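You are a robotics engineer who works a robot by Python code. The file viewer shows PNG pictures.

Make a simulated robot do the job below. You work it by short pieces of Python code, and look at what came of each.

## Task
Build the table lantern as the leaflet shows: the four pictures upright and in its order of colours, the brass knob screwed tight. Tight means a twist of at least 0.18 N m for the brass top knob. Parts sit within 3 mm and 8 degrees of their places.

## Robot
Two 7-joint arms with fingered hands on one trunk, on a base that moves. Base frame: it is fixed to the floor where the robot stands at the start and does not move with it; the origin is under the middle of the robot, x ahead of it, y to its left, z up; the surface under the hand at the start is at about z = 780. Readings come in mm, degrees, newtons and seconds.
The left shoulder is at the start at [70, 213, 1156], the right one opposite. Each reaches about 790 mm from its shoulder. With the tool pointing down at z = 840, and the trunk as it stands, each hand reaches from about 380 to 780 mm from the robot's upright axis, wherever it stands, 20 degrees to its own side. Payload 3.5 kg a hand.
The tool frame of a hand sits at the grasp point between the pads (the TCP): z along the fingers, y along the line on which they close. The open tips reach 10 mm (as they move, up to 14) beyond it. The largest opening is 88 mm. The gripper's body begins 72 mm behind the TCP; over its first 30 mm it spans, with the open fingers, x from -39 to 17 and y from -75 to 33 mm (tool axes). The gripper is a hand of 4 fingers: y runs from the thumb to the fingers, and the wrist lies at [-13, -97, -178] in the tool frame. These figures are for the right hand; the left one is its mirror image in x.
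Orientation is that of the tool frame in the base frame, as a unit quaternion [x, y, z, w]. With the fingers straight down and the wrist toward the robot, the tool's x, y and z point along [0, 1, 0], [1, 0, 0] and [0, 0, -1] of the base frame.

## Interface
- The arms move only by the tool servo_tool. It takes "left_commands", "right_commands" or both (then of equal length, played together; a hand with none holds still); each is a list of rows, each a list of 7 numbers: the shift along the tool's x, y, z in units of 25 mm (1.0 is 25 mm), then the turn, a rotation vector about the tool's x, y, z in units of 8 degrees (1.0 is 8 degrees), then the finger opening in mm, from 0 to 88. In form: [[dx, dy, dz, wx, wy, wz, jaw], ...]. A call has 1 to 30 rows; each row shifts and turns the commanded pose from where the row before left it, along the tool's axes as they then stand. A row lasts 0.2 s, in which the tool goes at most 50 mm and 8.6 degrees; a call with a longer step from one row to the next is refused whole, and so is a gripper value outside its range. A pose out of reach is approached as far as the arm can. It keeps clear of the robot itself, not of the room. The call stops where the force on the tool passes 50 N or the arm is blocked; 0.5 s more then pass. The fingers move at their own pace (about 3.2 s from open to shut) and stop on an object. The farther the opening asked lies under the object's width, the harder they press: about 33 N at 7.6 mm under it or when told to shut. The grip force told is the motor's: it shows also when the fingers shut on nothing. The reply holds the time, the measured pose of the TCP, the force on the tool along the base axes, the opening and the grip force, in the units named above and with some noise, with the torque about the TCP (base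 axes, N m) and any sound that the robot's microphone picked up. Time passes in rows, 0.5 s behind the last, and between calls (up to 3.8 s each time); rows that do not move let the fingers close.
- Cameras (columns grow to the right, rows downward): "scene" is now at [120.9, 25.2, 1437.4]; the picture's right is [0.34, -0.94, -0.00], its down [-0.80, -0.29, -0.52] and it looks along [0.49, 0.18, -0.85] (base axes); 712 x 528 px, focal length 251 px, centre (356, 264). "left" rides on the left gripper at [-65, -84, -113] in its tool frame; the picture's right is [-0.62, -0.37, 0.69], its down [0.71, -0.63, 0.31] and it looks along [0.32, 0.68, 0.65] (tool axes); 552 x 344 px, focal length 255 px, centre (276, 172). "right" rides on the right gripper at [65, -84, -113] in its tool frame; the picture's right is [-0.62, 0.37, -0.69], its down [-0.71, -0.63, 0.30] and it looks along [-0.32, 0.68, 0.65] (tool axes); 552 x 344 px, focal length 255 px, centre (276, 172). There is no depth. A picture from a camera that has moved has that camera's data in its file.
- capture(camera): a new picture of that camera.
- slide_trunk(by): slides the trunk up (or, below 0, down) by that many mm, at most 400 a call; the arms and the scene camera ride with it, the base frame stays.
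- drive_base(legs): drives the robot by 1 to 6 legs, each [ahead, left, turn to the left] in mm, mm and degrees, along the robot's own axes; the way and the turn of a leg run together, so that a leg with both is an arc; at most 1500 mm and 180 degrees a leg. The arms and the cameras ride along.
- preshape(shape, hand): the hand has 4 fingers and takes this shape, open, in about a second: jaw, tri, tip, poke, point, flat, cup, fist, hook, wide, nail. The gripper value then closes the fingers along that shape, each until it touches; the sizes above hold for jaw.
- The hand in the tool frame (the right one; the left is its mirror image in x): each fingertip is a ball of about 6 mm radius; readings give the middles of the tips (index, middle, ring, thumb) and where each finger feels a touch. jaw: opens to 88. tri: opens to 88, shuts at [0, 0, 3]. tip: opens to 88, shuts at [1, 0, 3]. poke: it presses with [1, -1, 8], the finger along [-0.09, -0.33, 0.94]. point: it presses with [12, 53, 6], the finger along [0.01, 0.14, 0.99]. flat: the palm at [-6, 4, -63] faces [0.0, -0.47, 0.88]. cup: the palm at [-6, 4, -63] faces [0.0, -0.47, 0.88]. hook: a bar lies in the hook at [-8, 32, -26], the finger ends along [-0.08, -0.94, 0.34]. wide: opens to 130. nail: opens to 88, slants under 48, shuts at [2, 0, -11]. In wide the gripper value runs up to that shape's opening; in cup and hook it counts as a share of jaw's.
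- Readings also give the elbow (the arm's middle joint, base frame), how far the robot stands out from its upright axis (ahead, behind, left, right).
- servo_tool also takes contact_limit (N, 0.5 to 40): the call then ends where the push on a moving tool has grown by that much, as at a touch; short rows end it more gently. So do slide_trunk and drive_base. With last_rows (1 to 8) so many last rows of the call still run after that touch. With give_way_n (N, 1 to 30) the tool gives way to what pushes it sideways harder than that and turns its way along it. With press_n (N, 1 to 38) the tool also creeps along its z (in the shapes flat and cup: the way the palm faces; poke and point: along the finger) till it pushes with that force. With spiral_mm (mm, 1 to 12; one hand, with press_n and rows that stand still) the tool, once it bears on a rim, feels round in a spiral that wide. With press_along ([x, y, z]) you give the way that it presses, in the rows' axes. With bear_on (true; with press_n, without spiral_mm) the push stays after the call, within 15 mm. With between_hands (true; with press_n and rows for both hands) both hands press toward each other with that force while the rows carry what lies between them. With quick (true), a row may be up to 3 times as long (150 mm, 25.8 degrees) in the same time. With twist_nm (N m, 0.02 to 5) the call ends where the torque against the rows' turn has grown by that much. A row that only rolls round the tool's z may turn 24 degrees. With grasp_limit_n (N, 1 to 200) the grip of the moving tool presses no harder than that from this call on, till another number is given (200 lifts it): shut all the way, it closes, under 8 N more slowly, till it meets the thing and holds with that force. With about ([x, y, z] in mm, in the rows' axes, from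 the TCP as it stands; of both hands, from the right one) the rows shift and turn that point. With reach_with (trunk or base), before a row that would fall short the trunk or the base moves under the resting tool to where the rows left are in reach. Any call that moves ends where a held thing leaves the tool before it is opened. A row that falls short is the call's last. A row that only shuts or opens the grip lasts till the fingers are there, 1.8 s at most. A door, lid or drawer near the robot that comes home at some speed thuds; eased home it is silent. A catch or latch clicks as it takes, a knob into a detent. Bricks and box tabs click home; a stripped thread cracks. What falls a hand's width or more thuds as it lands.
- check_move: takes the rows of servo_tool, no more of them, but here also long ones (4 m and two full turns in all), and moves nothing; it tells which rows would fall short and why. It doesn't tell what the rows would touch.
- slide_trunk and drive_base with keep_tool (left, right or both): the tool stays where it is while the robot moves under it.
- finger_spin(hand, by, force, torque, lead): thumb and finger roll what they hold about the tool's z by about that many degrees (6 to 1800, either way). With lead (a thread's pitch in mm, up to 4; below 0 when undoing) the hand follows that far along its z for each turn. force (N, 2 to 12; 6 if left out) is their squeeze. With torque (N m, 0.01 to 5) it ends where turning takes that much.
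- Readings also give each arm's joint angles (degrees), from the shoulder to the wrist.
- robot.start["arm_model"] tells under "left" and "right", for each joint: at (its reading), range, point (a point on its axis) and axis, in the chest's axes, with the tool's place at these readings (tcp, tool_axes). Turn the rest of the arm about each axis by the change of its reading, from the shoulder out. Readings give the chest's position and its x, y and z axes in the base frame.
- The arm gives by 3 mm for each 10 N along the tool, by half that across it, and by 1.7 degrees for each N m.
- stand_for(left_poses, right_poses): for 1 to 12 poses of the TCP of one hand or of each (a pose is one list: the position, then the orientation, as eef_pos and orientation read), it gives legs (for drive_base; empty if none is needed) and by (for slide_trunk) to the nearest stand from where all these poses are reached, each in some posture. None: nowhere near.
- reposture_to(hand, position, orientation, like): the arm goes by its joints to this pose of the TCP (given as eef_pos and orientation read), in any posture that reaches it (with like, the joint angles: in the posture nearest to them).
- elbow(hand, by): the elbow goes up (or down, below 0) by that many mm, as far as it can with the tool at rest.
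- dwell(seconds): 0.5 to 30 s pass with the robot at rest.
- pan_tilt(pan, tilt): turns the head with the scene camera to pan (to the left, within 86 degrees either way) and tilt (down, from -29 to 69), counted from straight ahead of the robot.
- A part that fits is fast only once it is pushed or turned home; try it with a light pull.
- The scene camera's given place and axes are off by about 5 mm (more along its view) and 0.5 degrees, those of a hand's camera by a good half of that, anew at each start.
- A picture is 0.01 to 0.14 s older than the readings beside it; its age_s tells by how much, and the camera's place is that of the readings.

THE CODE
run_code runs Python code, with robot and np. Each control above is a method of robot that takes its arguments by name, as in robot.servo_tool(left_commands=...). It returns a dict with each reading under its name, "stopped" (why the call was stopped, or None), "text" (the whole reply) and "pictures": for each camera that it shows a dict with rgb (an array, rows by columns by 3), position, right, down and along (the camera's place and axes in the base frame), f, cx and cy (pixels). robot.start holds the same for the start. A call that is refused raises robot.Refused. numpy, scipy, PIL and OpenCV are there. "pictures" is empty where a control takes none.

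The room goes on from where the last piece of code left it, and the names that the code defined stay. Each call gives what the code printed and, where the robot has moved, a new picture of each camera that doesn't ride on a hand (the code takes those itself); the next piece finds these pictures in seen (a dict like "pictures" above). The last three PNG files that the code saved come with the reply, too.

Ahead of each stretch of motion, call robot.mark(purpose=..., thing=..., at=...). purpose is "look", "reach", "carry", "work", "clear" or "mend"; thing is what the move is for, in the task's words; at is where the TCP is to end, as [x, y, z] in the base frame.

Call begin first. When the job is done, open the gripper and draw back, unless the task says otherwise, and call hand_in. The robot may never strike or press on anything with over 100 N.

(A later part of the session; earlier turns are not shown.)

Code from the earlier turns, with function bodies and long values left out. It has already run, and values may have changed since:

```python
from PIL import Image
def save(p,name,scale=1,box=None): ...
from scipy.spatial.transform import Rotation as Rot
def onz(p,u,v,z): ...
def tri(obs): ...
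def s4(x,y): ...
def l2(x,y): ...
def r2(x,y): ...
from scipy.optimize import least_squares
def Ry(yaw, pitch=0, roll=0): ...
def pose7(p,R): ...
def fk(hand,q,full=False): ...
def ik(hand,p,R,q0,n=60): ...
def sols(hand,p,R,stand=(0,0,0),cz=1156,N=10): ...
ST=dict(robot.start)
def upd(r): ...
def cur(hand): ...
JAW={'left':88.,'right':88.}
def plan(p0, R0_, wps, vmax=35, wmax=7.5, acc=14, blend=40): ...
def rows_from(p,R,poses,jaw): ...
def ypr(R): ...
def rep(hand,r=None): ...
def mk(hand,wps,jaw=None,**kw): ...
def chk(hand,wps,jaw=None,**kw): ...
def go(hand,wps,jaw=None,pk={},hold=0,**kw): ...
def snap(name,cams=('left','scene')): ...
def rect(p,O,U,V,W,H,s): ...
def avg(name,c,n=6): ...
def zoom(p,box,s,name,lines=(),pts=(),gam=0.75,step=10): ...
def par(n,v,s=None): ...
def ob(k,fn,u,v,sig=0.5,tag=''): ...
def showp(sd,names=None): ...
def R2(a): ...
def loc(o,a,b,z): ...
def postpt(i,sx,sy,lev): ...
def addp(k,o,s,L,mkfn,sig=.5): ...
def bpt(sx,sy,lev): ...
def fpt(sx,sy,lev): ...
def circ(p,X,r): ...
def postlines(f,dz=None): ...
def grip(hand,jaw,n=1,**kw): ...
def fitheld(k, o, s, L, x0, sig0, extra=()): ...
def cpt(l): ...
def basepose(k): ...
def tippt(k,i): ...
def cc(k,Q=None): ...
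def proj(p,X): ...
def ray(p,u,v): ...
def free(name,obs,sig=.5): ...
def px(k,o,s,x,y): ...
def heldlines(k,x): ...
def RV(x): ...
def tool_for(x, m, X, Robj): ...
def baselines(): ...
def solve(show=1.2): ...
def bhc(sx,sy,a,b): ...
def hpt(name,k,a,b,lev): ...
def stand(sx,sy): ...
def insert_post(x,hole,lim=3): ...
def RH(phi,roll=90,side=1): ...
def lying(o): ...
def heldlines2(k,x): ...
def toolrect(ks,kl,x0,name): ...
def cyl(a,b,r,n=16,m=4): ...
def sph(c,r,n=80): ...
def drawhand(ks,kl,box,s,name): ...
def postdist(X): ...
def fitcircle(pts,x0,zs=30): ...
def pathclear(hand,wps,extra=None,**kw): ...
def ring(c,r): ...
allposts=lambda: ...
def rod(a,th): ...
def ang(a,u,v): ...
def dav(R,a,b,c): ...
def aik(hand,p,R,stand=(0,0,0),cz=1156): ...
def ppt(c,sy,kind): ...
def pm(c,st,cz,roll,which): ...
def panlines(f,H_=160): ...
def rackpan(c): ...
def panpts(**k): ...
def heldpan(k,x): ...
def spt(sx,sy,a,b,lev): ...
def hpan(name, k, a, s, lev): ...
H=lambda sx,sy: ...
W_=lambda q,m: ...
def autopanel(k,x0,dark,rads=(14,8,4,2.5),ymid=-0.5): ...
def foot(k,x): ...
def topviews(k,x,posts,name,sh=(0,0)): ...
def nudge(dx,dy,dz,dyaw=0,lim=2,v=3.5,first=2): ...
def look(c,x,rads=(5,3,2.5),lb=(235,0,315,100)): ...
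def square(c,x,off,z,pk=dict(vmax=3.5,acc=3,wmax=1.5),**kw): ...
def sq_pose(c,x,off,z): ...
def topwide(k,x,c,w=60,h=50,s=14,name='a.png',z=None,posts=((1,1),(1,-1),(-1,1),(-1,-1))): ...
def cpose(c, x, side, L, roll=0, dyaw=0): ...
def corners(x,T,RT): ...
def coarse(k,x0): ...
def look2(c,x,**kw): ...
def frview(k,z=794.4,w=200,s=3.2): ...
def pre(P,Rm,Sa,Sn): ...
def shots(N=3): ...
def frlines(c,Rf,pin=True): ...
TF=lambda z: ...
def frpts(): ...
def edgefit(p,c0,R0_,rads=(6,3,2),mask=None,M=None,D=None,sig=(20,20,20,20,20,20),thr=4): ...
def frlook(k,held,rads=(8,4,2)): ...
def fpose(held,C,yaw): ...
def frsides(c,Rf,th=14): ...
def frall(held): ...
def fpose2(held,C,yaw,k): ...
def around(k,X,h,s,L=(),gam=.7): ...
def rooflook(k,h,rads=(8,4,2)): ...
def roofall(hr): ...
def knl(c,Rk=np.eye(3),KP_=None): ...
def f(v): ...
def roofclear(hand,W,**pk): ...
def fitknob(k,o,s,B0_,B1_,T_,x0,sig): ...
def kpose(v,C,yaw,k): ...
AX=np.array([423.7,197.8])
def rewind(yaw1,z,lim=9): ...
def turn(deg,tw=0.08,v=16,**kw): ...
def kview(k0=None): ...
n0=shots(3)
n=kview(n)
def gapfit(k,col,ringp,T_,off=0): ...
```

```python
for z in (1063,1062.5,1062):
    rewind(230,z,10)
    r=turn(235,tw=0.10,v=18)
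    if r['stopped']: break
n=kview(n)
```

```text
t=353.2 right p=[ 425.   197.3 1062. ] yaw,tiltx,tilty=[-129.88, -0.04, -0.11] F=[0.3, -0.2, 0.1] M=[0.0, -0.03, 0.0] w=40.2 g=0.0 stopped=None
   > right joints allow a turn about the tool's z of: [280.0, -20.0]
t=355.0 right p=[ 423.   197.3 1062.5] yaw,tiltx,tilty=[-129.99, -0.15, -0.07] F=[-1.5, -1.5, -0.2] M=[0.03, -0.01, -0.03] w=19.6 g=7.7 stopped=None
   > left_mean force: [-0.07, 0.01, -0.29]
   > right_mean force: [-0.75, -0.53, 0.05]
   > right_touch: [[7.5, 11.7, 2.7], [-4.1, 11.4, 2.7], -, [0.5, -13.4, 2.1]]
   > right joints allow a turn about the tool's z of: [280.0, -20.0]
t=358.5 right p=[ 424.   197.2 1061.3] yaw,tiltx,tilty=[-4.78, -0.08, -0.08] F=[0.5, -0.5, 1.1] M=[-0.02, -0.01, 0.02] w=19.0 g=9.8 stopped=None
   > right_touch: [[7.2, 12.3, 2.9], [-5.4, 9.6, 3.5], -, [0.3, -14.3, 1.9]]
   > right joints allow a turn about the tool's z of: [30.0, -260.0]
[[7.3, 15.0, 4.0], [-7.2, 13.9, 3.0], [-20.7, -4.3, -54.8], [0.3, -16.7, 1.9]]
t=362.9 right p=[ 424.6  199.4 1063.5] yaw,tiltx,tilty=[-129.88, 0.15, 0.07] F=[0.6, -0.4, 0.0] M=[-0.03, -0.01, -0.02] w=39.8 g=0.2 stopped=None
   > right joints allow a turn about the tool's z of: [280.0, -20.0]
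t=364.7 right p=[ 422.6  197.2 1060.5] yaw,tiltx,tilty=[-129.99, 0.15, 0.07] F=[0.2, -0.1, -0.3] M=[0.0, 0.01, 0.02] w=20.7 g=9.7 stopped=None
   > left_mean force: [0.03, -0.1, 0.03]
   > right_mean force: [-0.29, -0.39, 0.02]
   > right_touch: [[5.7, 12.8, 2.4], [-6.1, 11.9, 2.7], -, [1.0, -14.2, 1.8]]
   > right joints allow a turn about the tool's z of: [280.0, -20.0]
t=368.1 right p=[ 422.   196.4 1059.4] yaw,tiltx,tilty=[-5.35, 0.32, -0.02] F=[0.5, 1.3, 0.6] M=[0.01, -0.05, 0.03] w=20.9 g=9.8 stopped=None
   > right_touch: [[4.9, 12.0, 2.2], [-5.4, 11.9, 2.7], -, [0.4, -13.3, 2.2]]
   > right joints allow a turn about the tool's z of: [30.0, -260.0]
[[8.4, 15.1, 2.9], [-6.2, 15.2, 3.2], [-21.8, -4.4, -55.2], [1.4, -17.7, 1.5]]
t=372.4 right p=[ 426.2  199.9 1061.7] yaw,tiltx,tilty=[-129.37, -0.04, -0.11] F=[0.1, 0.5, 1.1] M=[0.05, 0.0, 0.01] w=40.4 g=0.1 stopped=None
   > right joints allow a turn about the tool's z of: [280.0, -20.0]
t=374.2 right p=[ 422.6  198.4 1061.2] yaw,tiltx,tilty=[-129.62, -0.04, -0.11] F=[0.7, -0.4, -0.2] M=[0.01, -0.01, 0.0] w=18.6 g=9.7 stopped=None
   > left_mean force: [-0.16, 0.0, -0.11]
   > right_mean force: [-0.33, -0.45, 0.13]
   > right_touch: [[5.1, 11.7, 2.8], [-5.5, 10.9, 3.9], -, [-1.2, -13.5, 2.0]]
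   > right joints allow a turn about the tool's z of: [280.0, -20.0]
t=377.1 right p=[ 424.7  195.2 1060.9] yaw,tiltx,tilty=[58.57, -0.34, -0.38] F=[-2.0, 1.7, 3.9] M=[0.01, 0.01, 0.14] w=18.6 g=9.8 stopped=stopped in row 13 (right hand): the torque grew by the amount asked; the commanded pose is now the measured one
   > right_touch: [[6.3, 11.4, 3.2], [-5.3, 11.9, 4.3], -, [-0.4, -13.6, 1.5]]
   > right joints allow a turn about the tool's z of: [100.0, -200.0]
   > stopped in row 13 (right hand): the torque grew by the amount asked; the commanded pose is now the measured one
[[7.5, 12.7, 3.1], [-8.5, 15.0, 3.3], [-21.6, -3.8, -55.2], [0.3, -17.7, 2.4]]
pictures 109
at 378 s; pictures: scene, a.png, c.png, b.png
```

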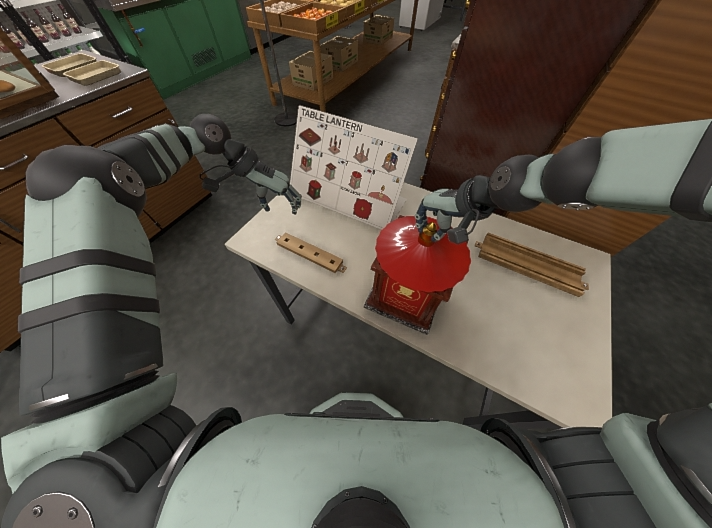

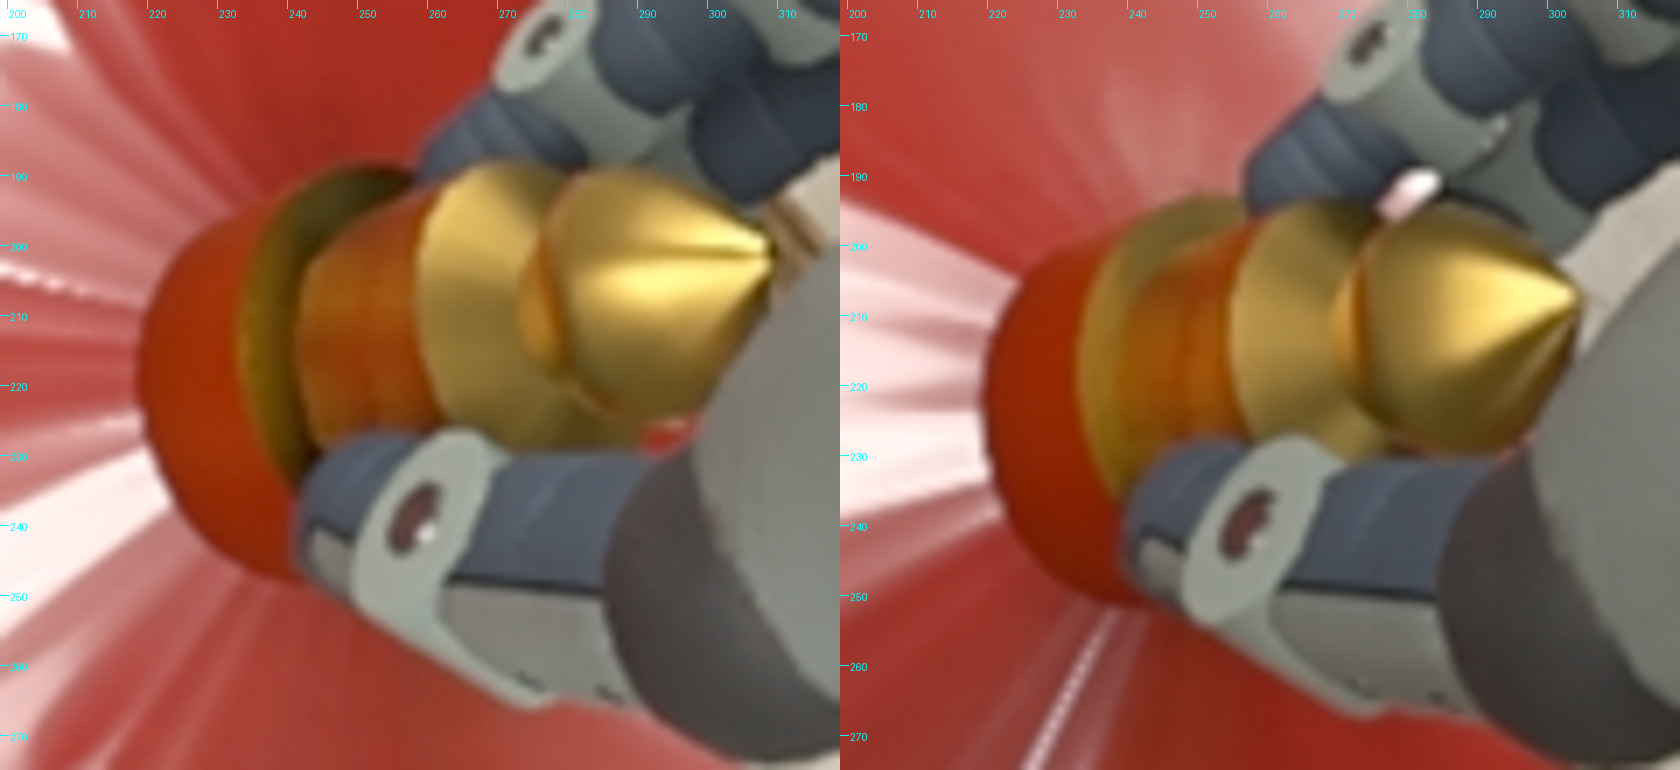

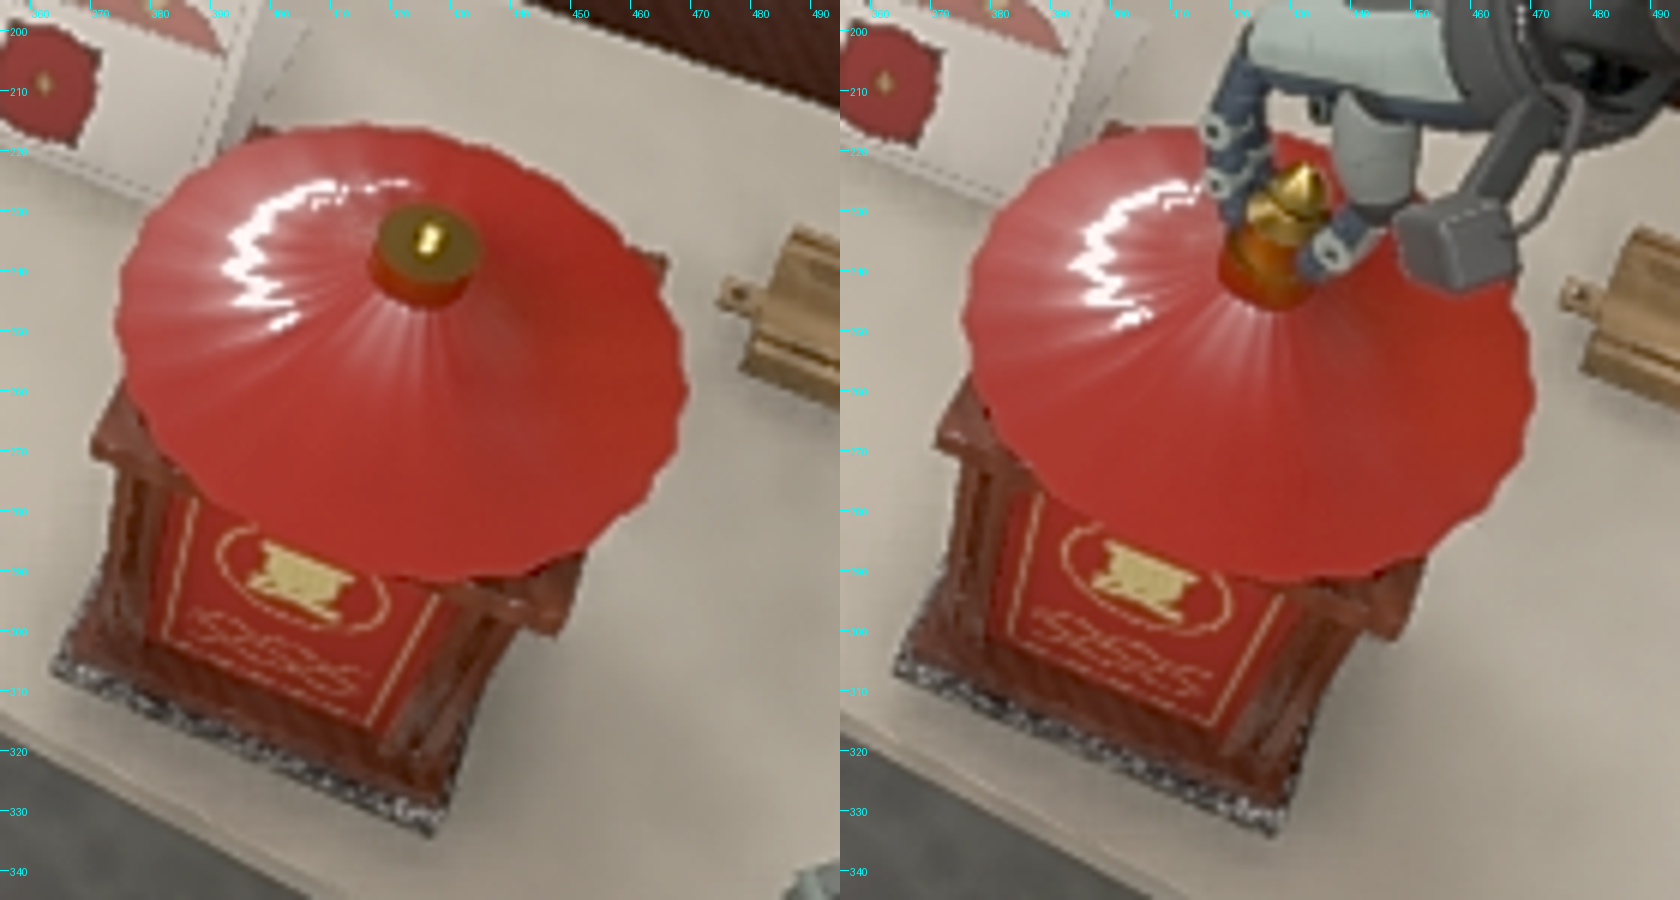

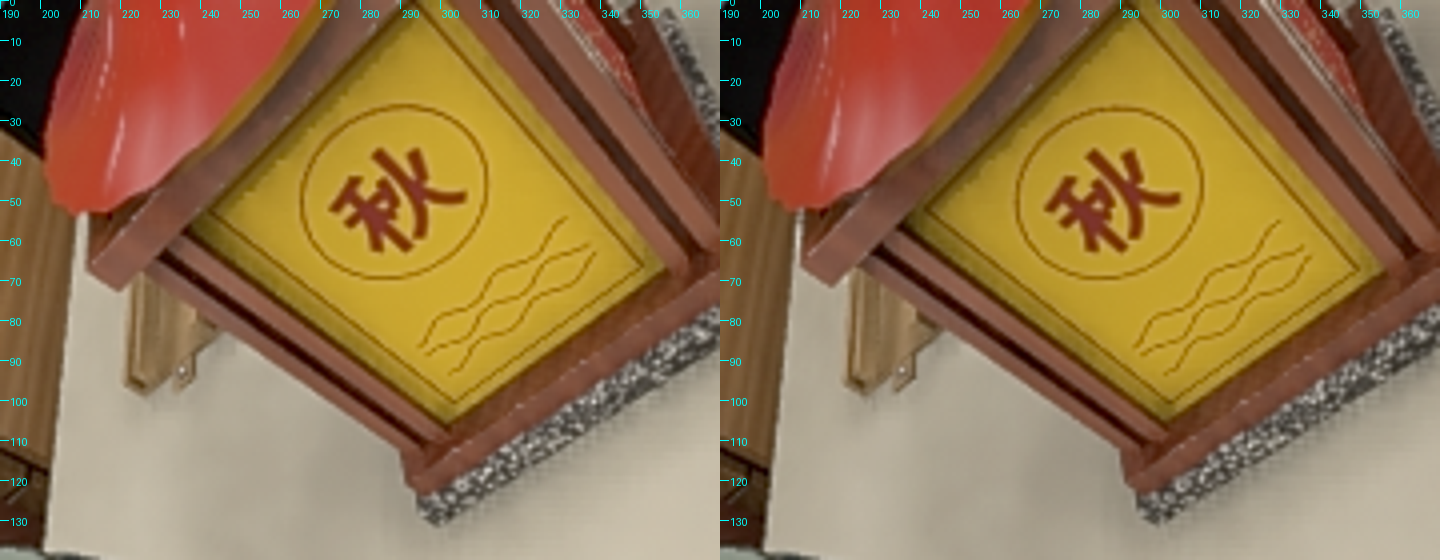

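```python
t,R=cur('right');e=R.T@np.array([-1.2,1.8,0])
r=upd(robot.servo_tool(right_commands=[[*(e/25),0,0,0,0]]+[[0,0,0,0,0,0,0]]*4,grasp_limit_n=16));rep('right',r);print(ST['right_fingertips'])
def meanM(N=12):
    o=[robot.capture(camera='left') for i in range(N)]
    if 'right_moment' not in o[0]: print(o[0]['text']);return
    print('M',np.round(np.mean([q['right_moment'] for q in o],0),3).tolist(),'sd',np.round(np.std([q['right_moment'] for q in o],0),3).tolist(),'F',np.round(np.mean([q['right_wrist_force'] for q in o],0),2).tolist())
meanM()
n=kview(n)
```

```text
t=379.4 right p=[ 423.3  198.6 1061.8] yaw,tiltx,tilty=[58.57, -0.27, -0.52] F=[-0.5, -0.5, -1.3] M=[0.02, 0.02, 0.14] w=18.3 g=15.5 stopped=None
   > left_mean force: [0.16, -0.04, -0.07]
   > right_mean force: [0.02, 0.08, -0.18]
   > right_touch: [[6.2, 11.2, 3.1], [-6.9, 11.4, 4.3], -, [-1.7, -14.5, 2.0]]
   > right joints allow a turn about the tool's z of: [100.0, -200.0]
[[6.9, 13.6, 2.4], [-8.3, 15.1, 3.5], [-21.6, -3.8, -55.2], [-1.2, -16.9, 1.7]]
taken
pictures 110
at 379 s; pictures: scene, a.png, c.png, b.png
```

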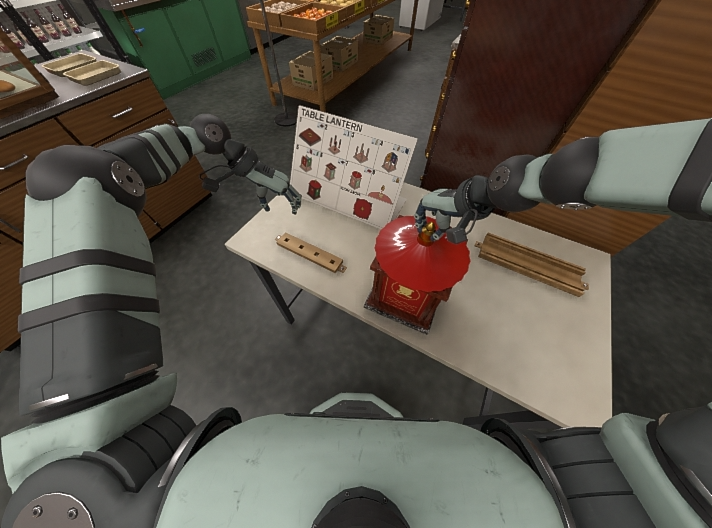

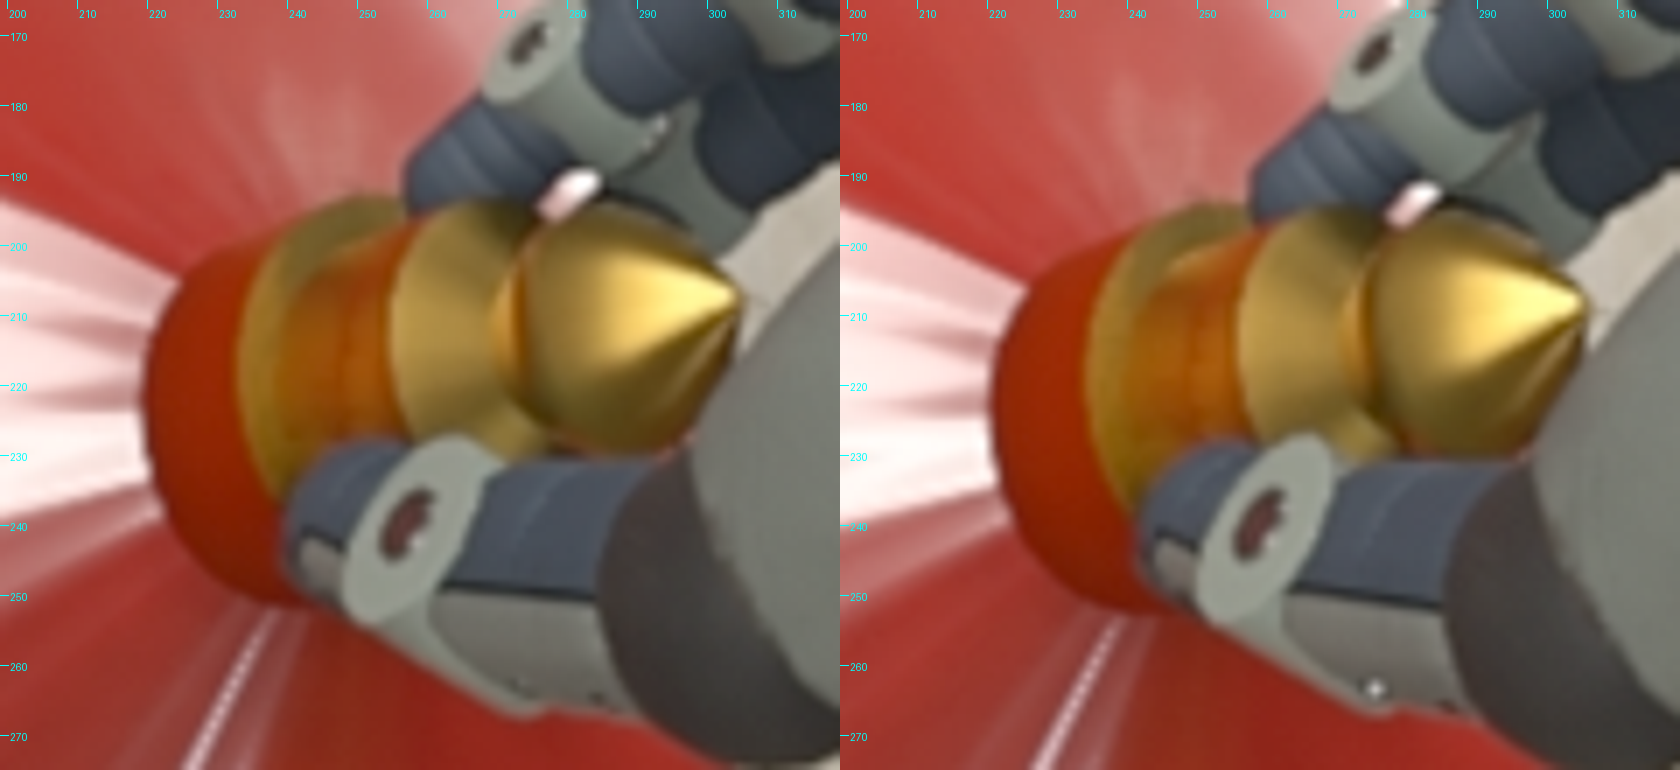

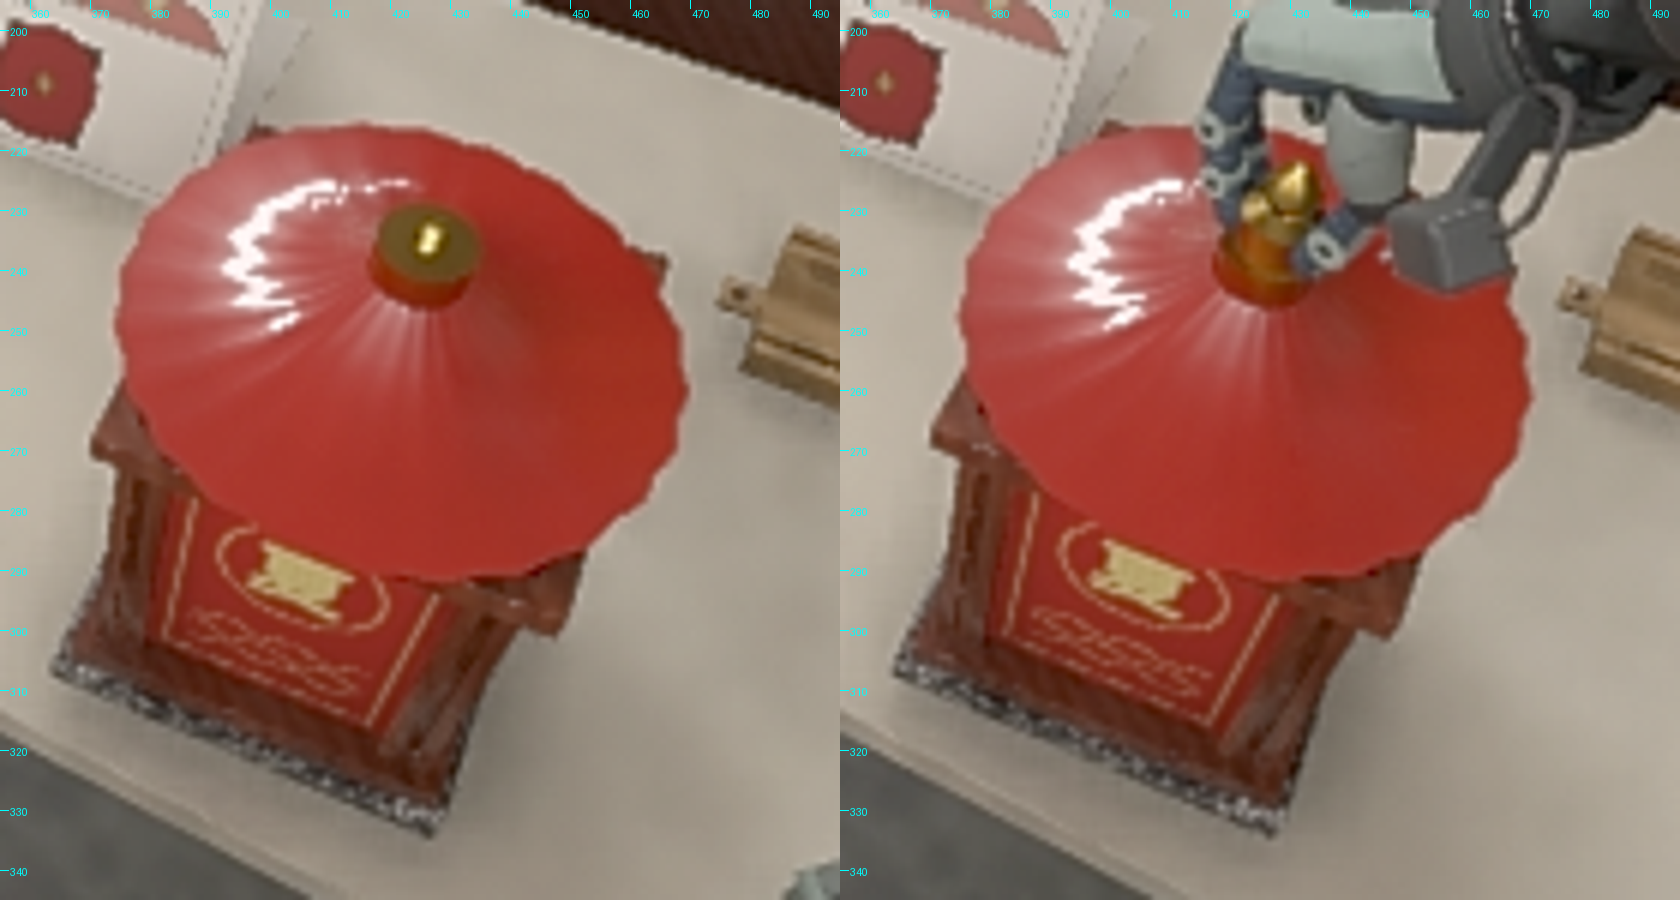

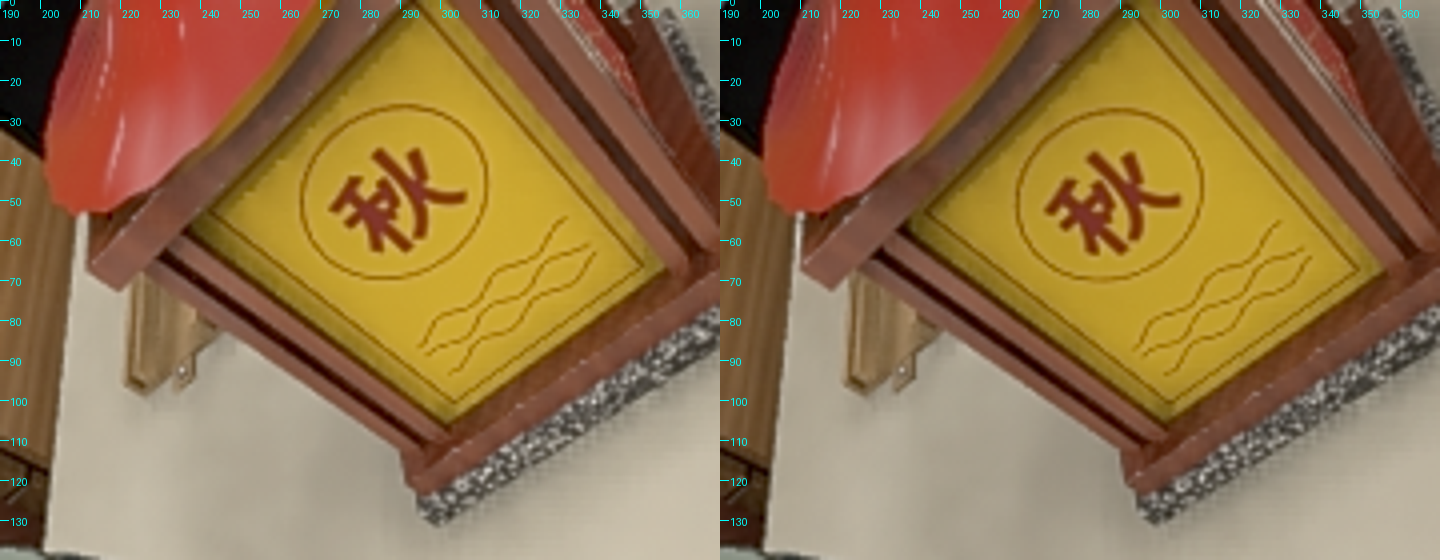

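```python
r=upd(robot.servo_tool(right_commands=[[0,0,0,0,0,2.5/8,0]]*9,press_n=4,twist_nm=0.12,about=[-0.3,-1.5,0]));rep('right',r);print(ST['right_fingertips'])
n=kview(n)
```

```text
t=381.2 right p=[ 422.9  199.2 1060.7] yaw,tiltx,tilty=[46.67, -0.02, 0.26] F=[-0.5, -0.2, 1.2] M=[0.02, -0.02, 0.23] w=17.9 g=15.8 stopped=stopped in row 6 (right hand): the torque grew by the amount asked; the commanded pose is now the measured one
   > right_touch: [[5.4, 11.1, 2.6], [-6.3, 13.0, 4.0], -, [-3.3, -13.7, 2.0]]
   > right joints allow a turn about the tool's z of: [90.0, -210.0]
   > stopped in row 6 (right hand): the torque grew by the amount asked; the commanded pose is now the measured one
[[7.2, 11.7, 2.7], [-8.9, 15.1, 3.0], [-21.6, -3.8, -55.2], [-2.8, -17.0, 1.7]]
pictures 111
at 381 s; pictures: scene, a.png, c.png, b.png
```

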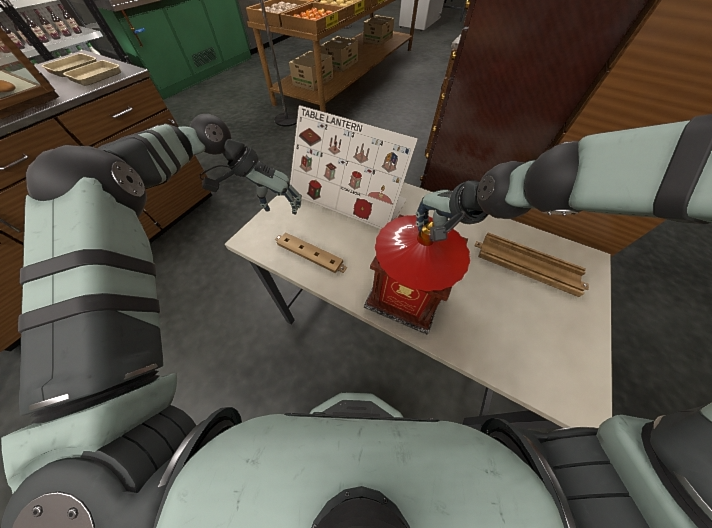

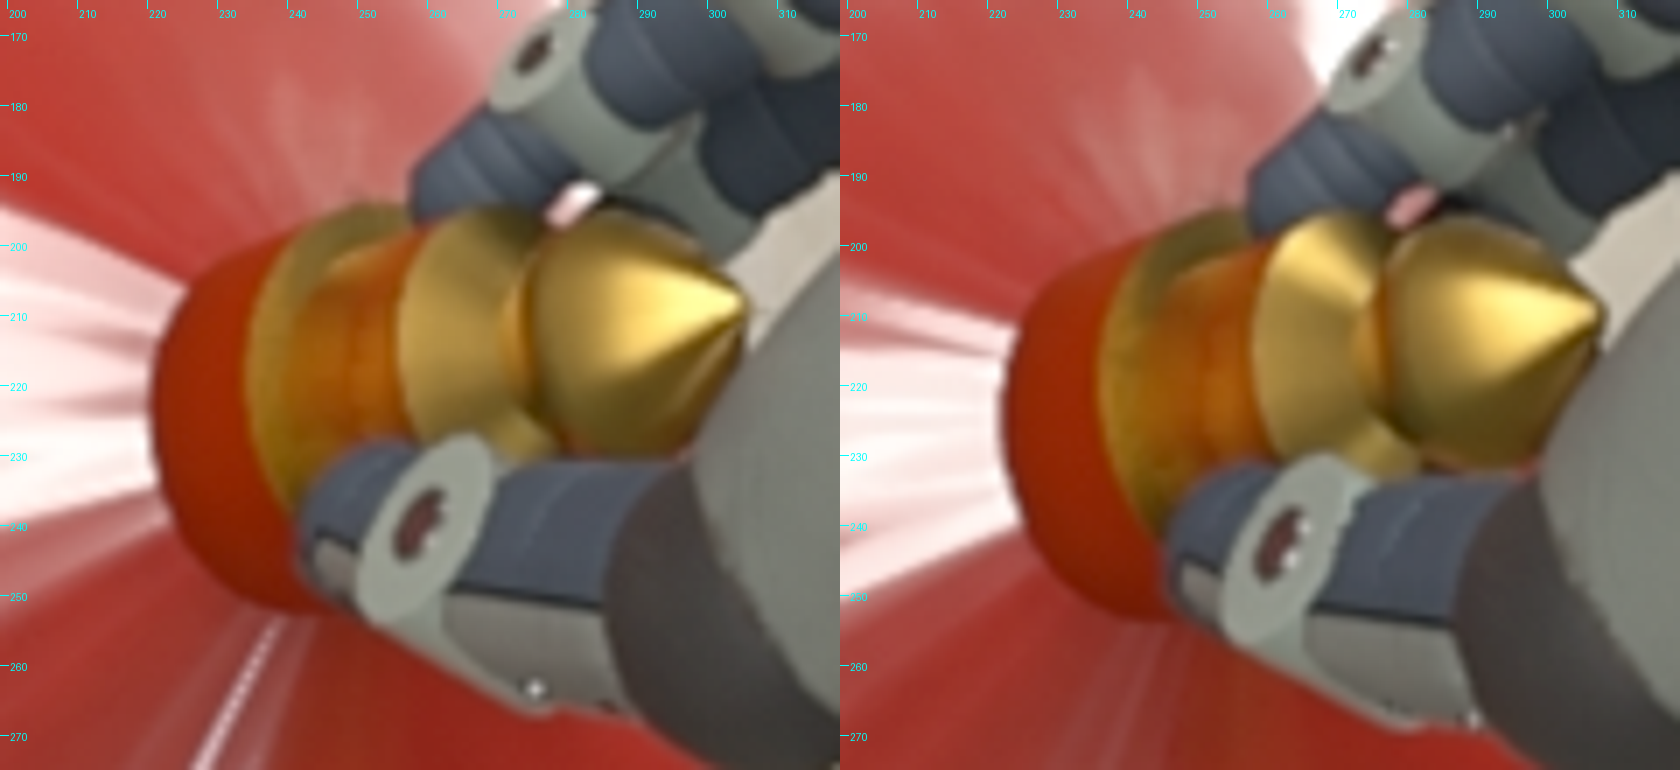

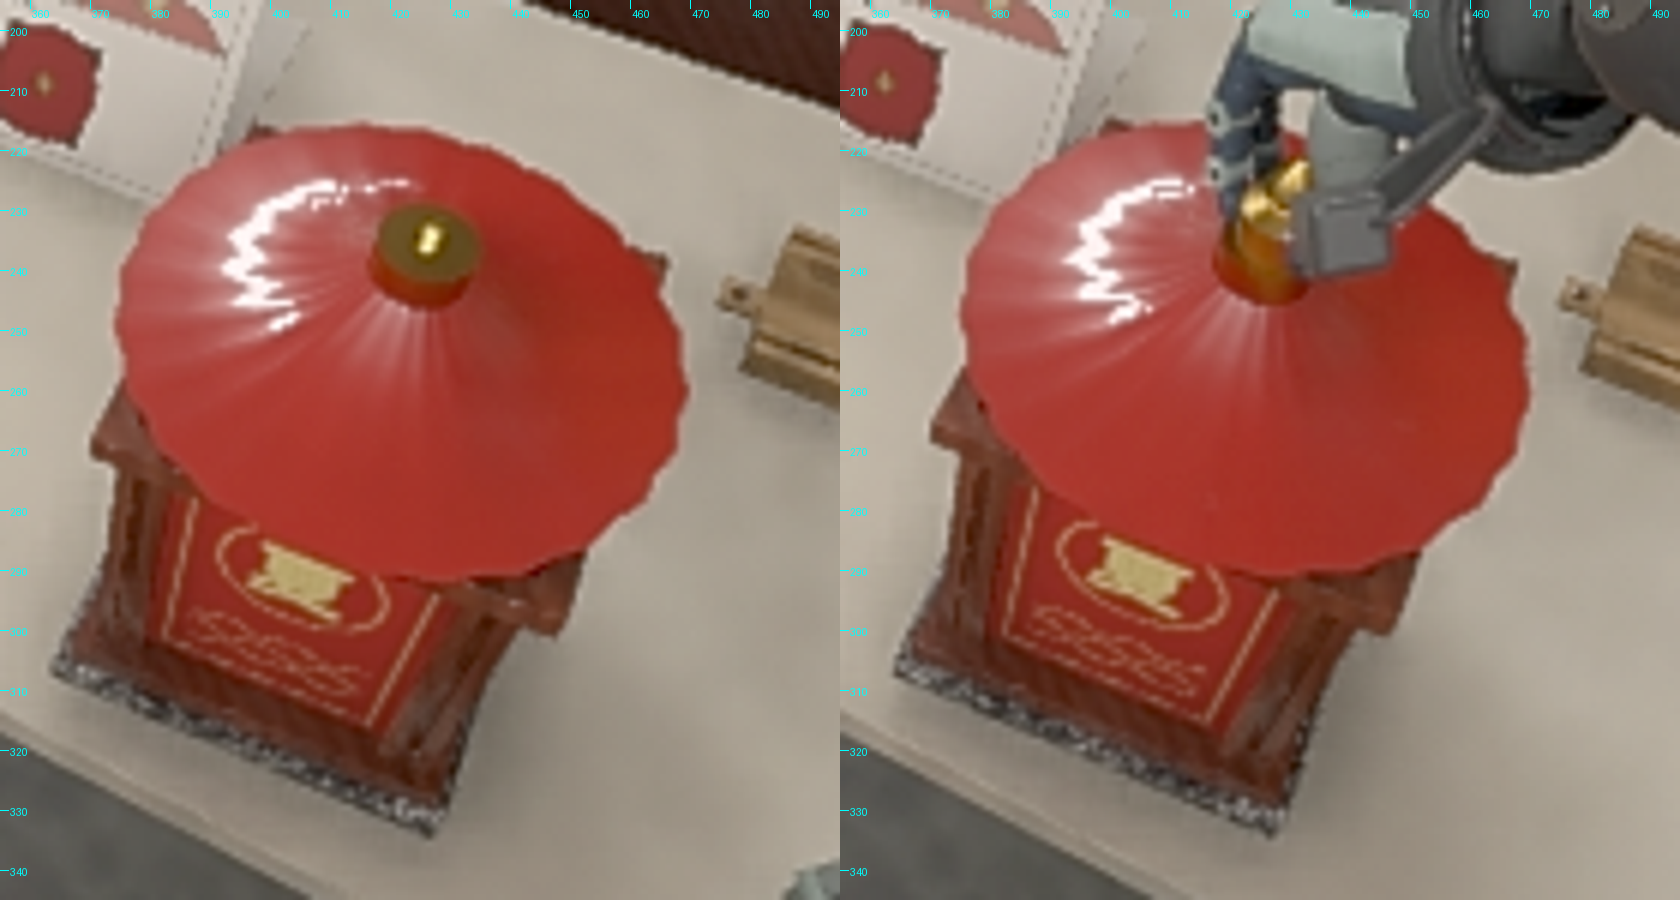

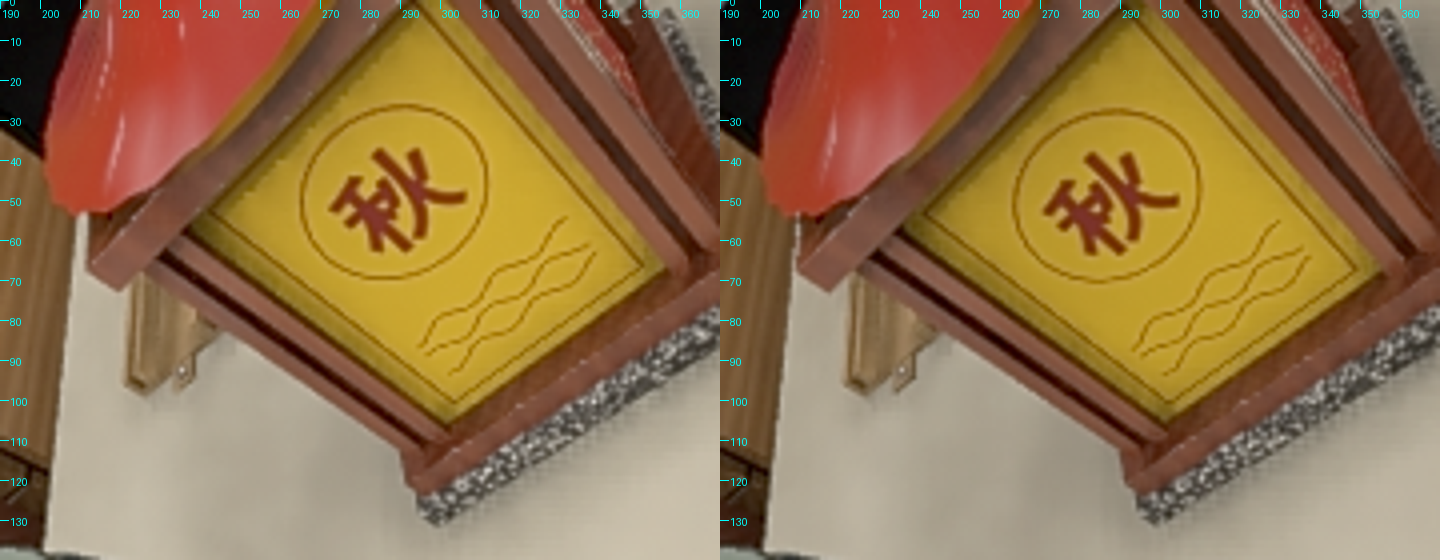

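```python
r=upd(robot.servo_tool(right_commands=[[0,0,0,0,0,2.0/8,0]]*4,press_n=3,twist_nm=0.10,about=[-1.5,-1.8,0]));rep('right',r);print(ST['right_fingertips'])
n=kview(n)
```

```text
t=382.8 right p=[ 422.4  200.6 1061.1] yaw,tiltx,tilty=[38.97, -0.05, 0.15] F=[-0.7, -0.3, 3.6] M=[0.0, 0.0, 0.27] w=18.1 g=15.8 stopped=None
   > right_touch: [[5.0, 11.0, 3.0], [-7.3, 12.5, 3.5], -, [-1.1, -15.1, 1.6]]
   > right joints allow a turn about the tool's z of: [80.0, -220.0]
[[8.6, 12.3, 3.5], [-7.7, 14.2, 3.3], [-21.6, -3.8, -55.2], [-2.8, -17.0, 1.7]]
pictures 112
at 383 s; pictures: scene, a.png, c.png, b.png
```

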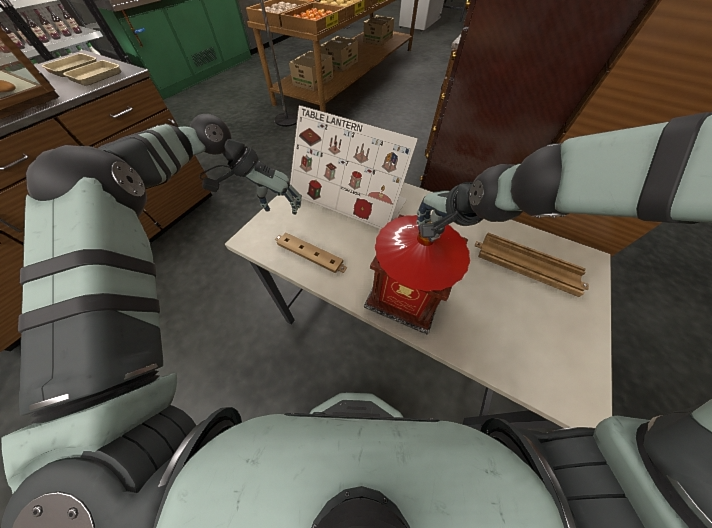

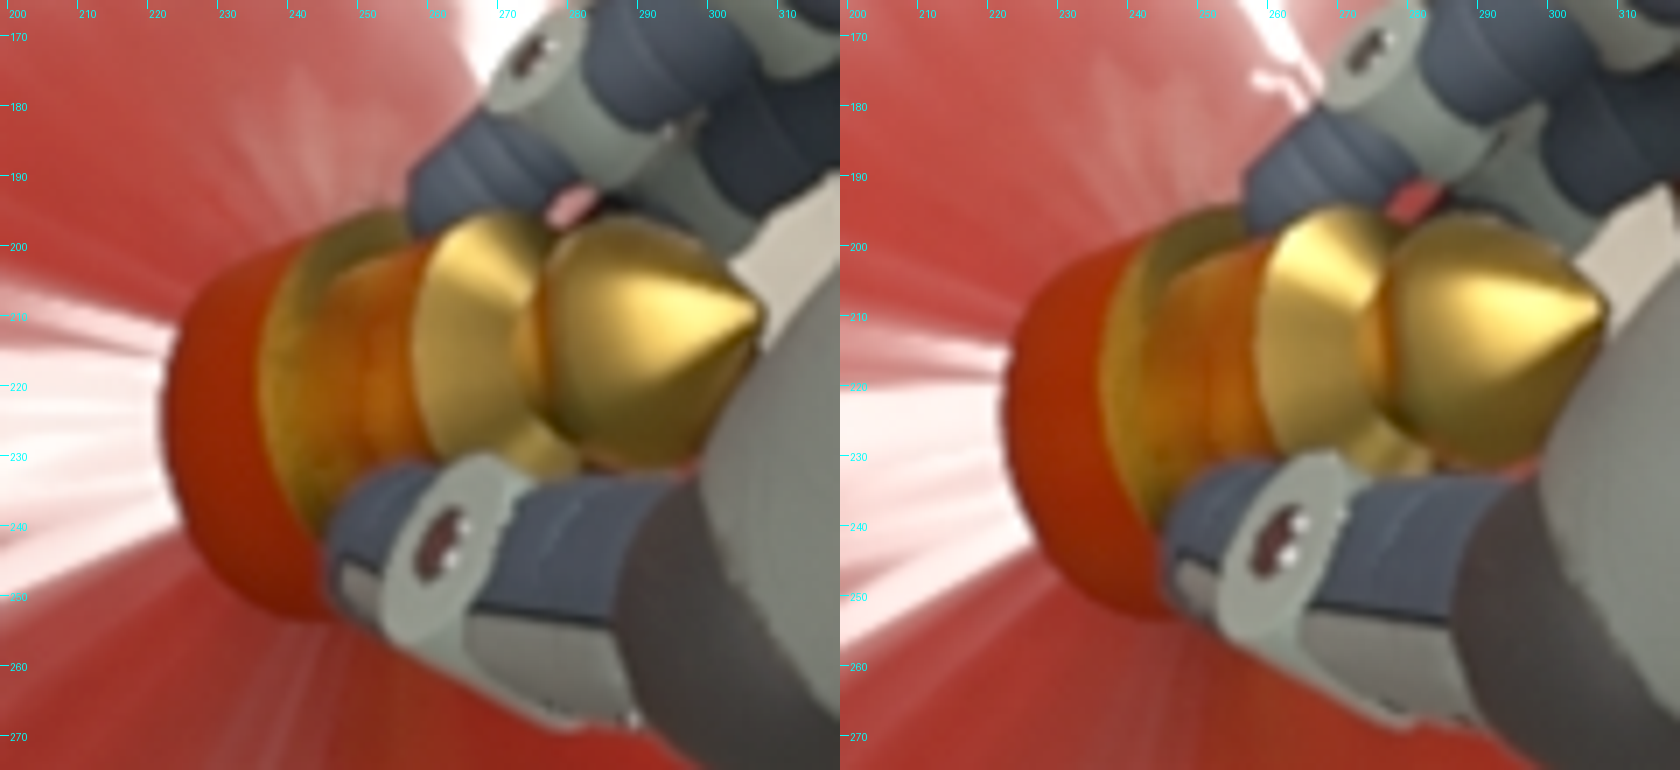

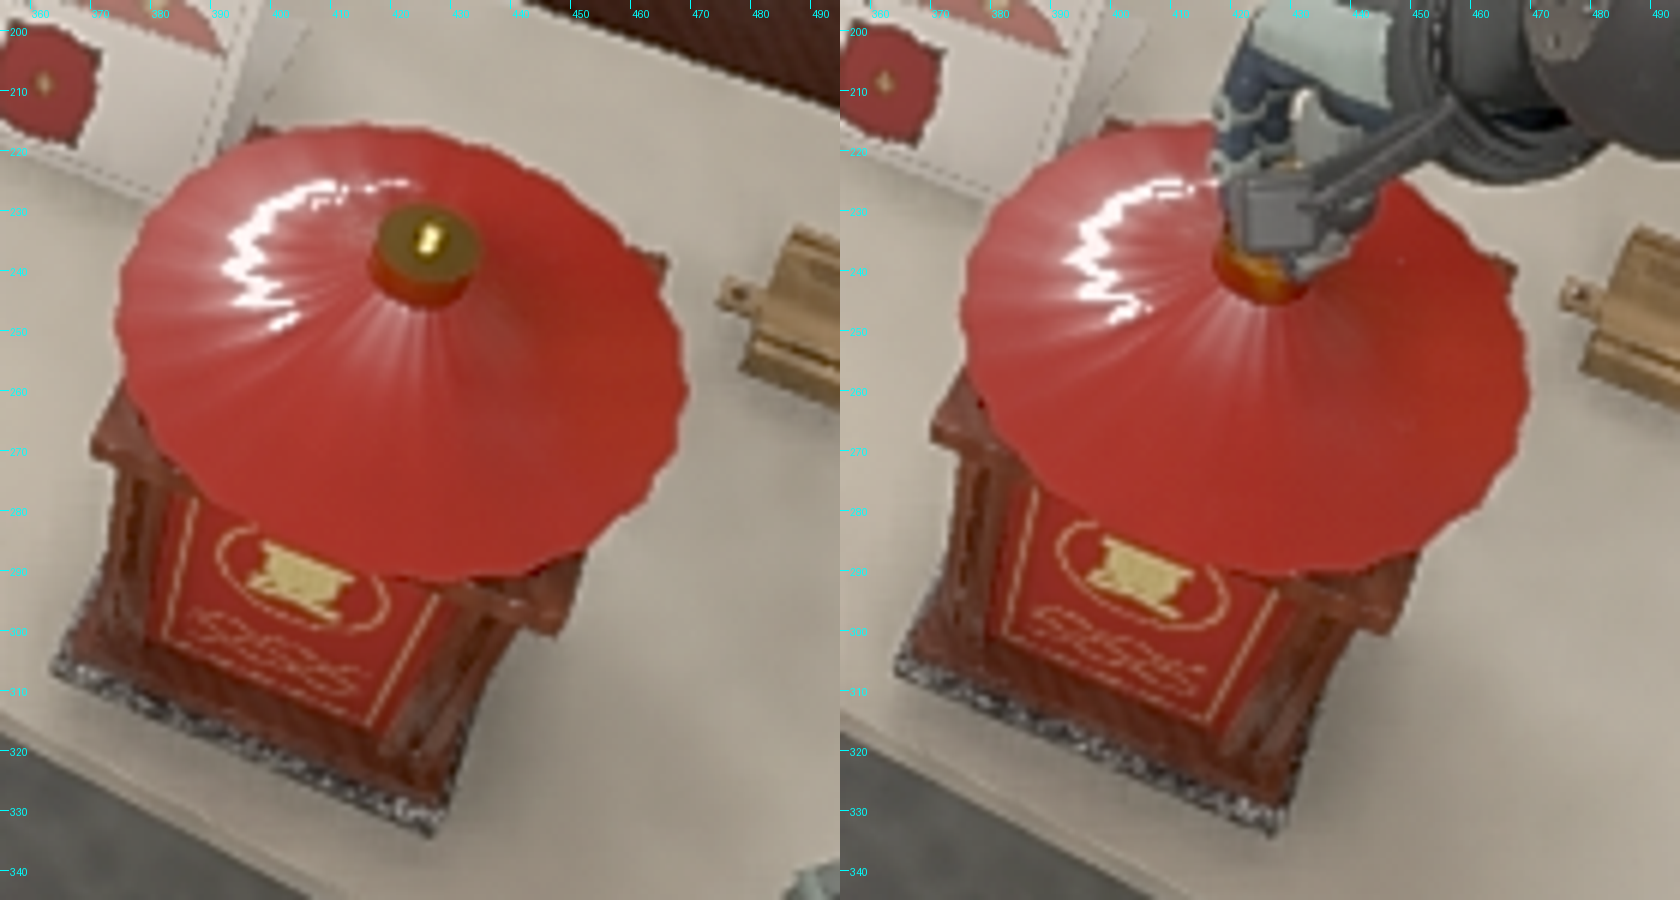

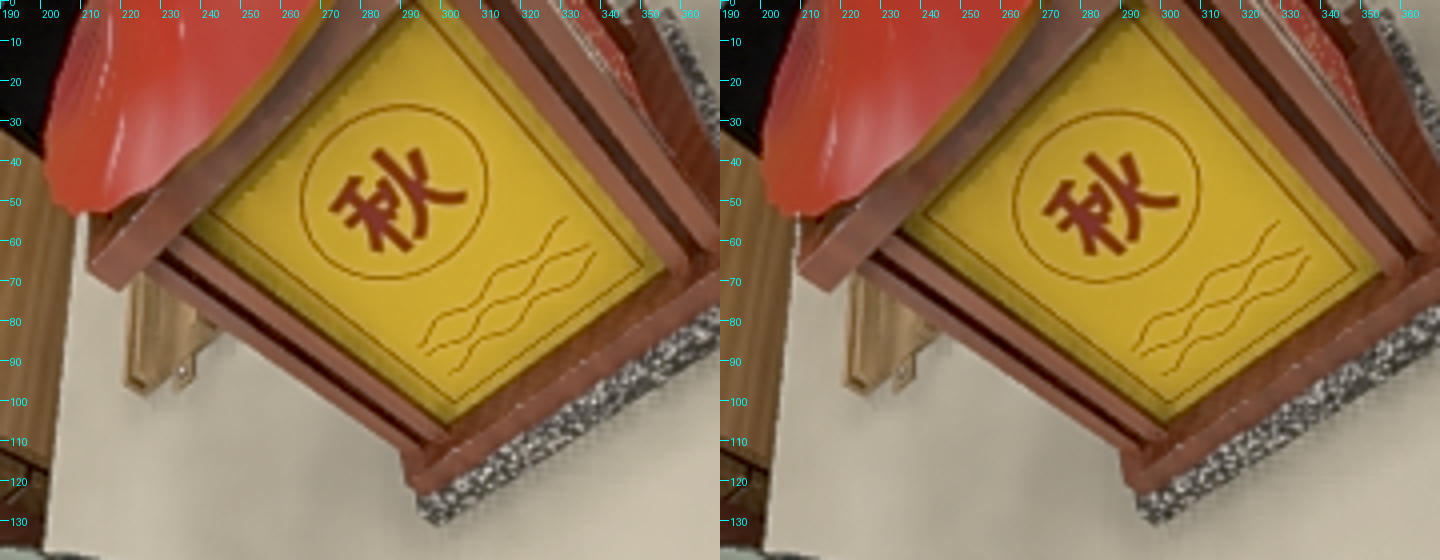

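```python
t,R=cur('right'); print(t,R)
W=[(t+np.array([0,0,70.]),None),(np.array([400,-30,1130.]),Ry(70))]
pk=dict(vmax=30,acc=7,blend=40)
try: print(roofclear('right',W,**pk))
except Exception as e: print(e)
try: print(chk('right',W,**pk))
except Exception as e: print('chk',e)
```

```text
[ 422.4  200.6 1061.1] [[-0.6  0.8 -0. ]
 [ 0.8  0.6  0. ]
 [ 0.   0.  -1. ]]
[39, 51, 69, 90, 96, 69, 103, 115, 126, 130, 133, 138, 142, 144]
39
14 right hand would fall short: row 12, 13, 14 (row 12: joint 1, 5 at its end (1 is at the shoulder); short by 5.0 mm and 0.0 degrees; another posture of the arm reaches the last pose; with reach_with the robot looks for a place from which the rows are in reach)
right fingertips at the last pose, as now bent (base frame): [[396.0, -17.0, 1125.0], [412.0, -20.0, 1125.0], [418.0, -42.0, 1183.0], [396.0, -48.0, 1126.0]]
None
at 383 s; pictures: scene
```

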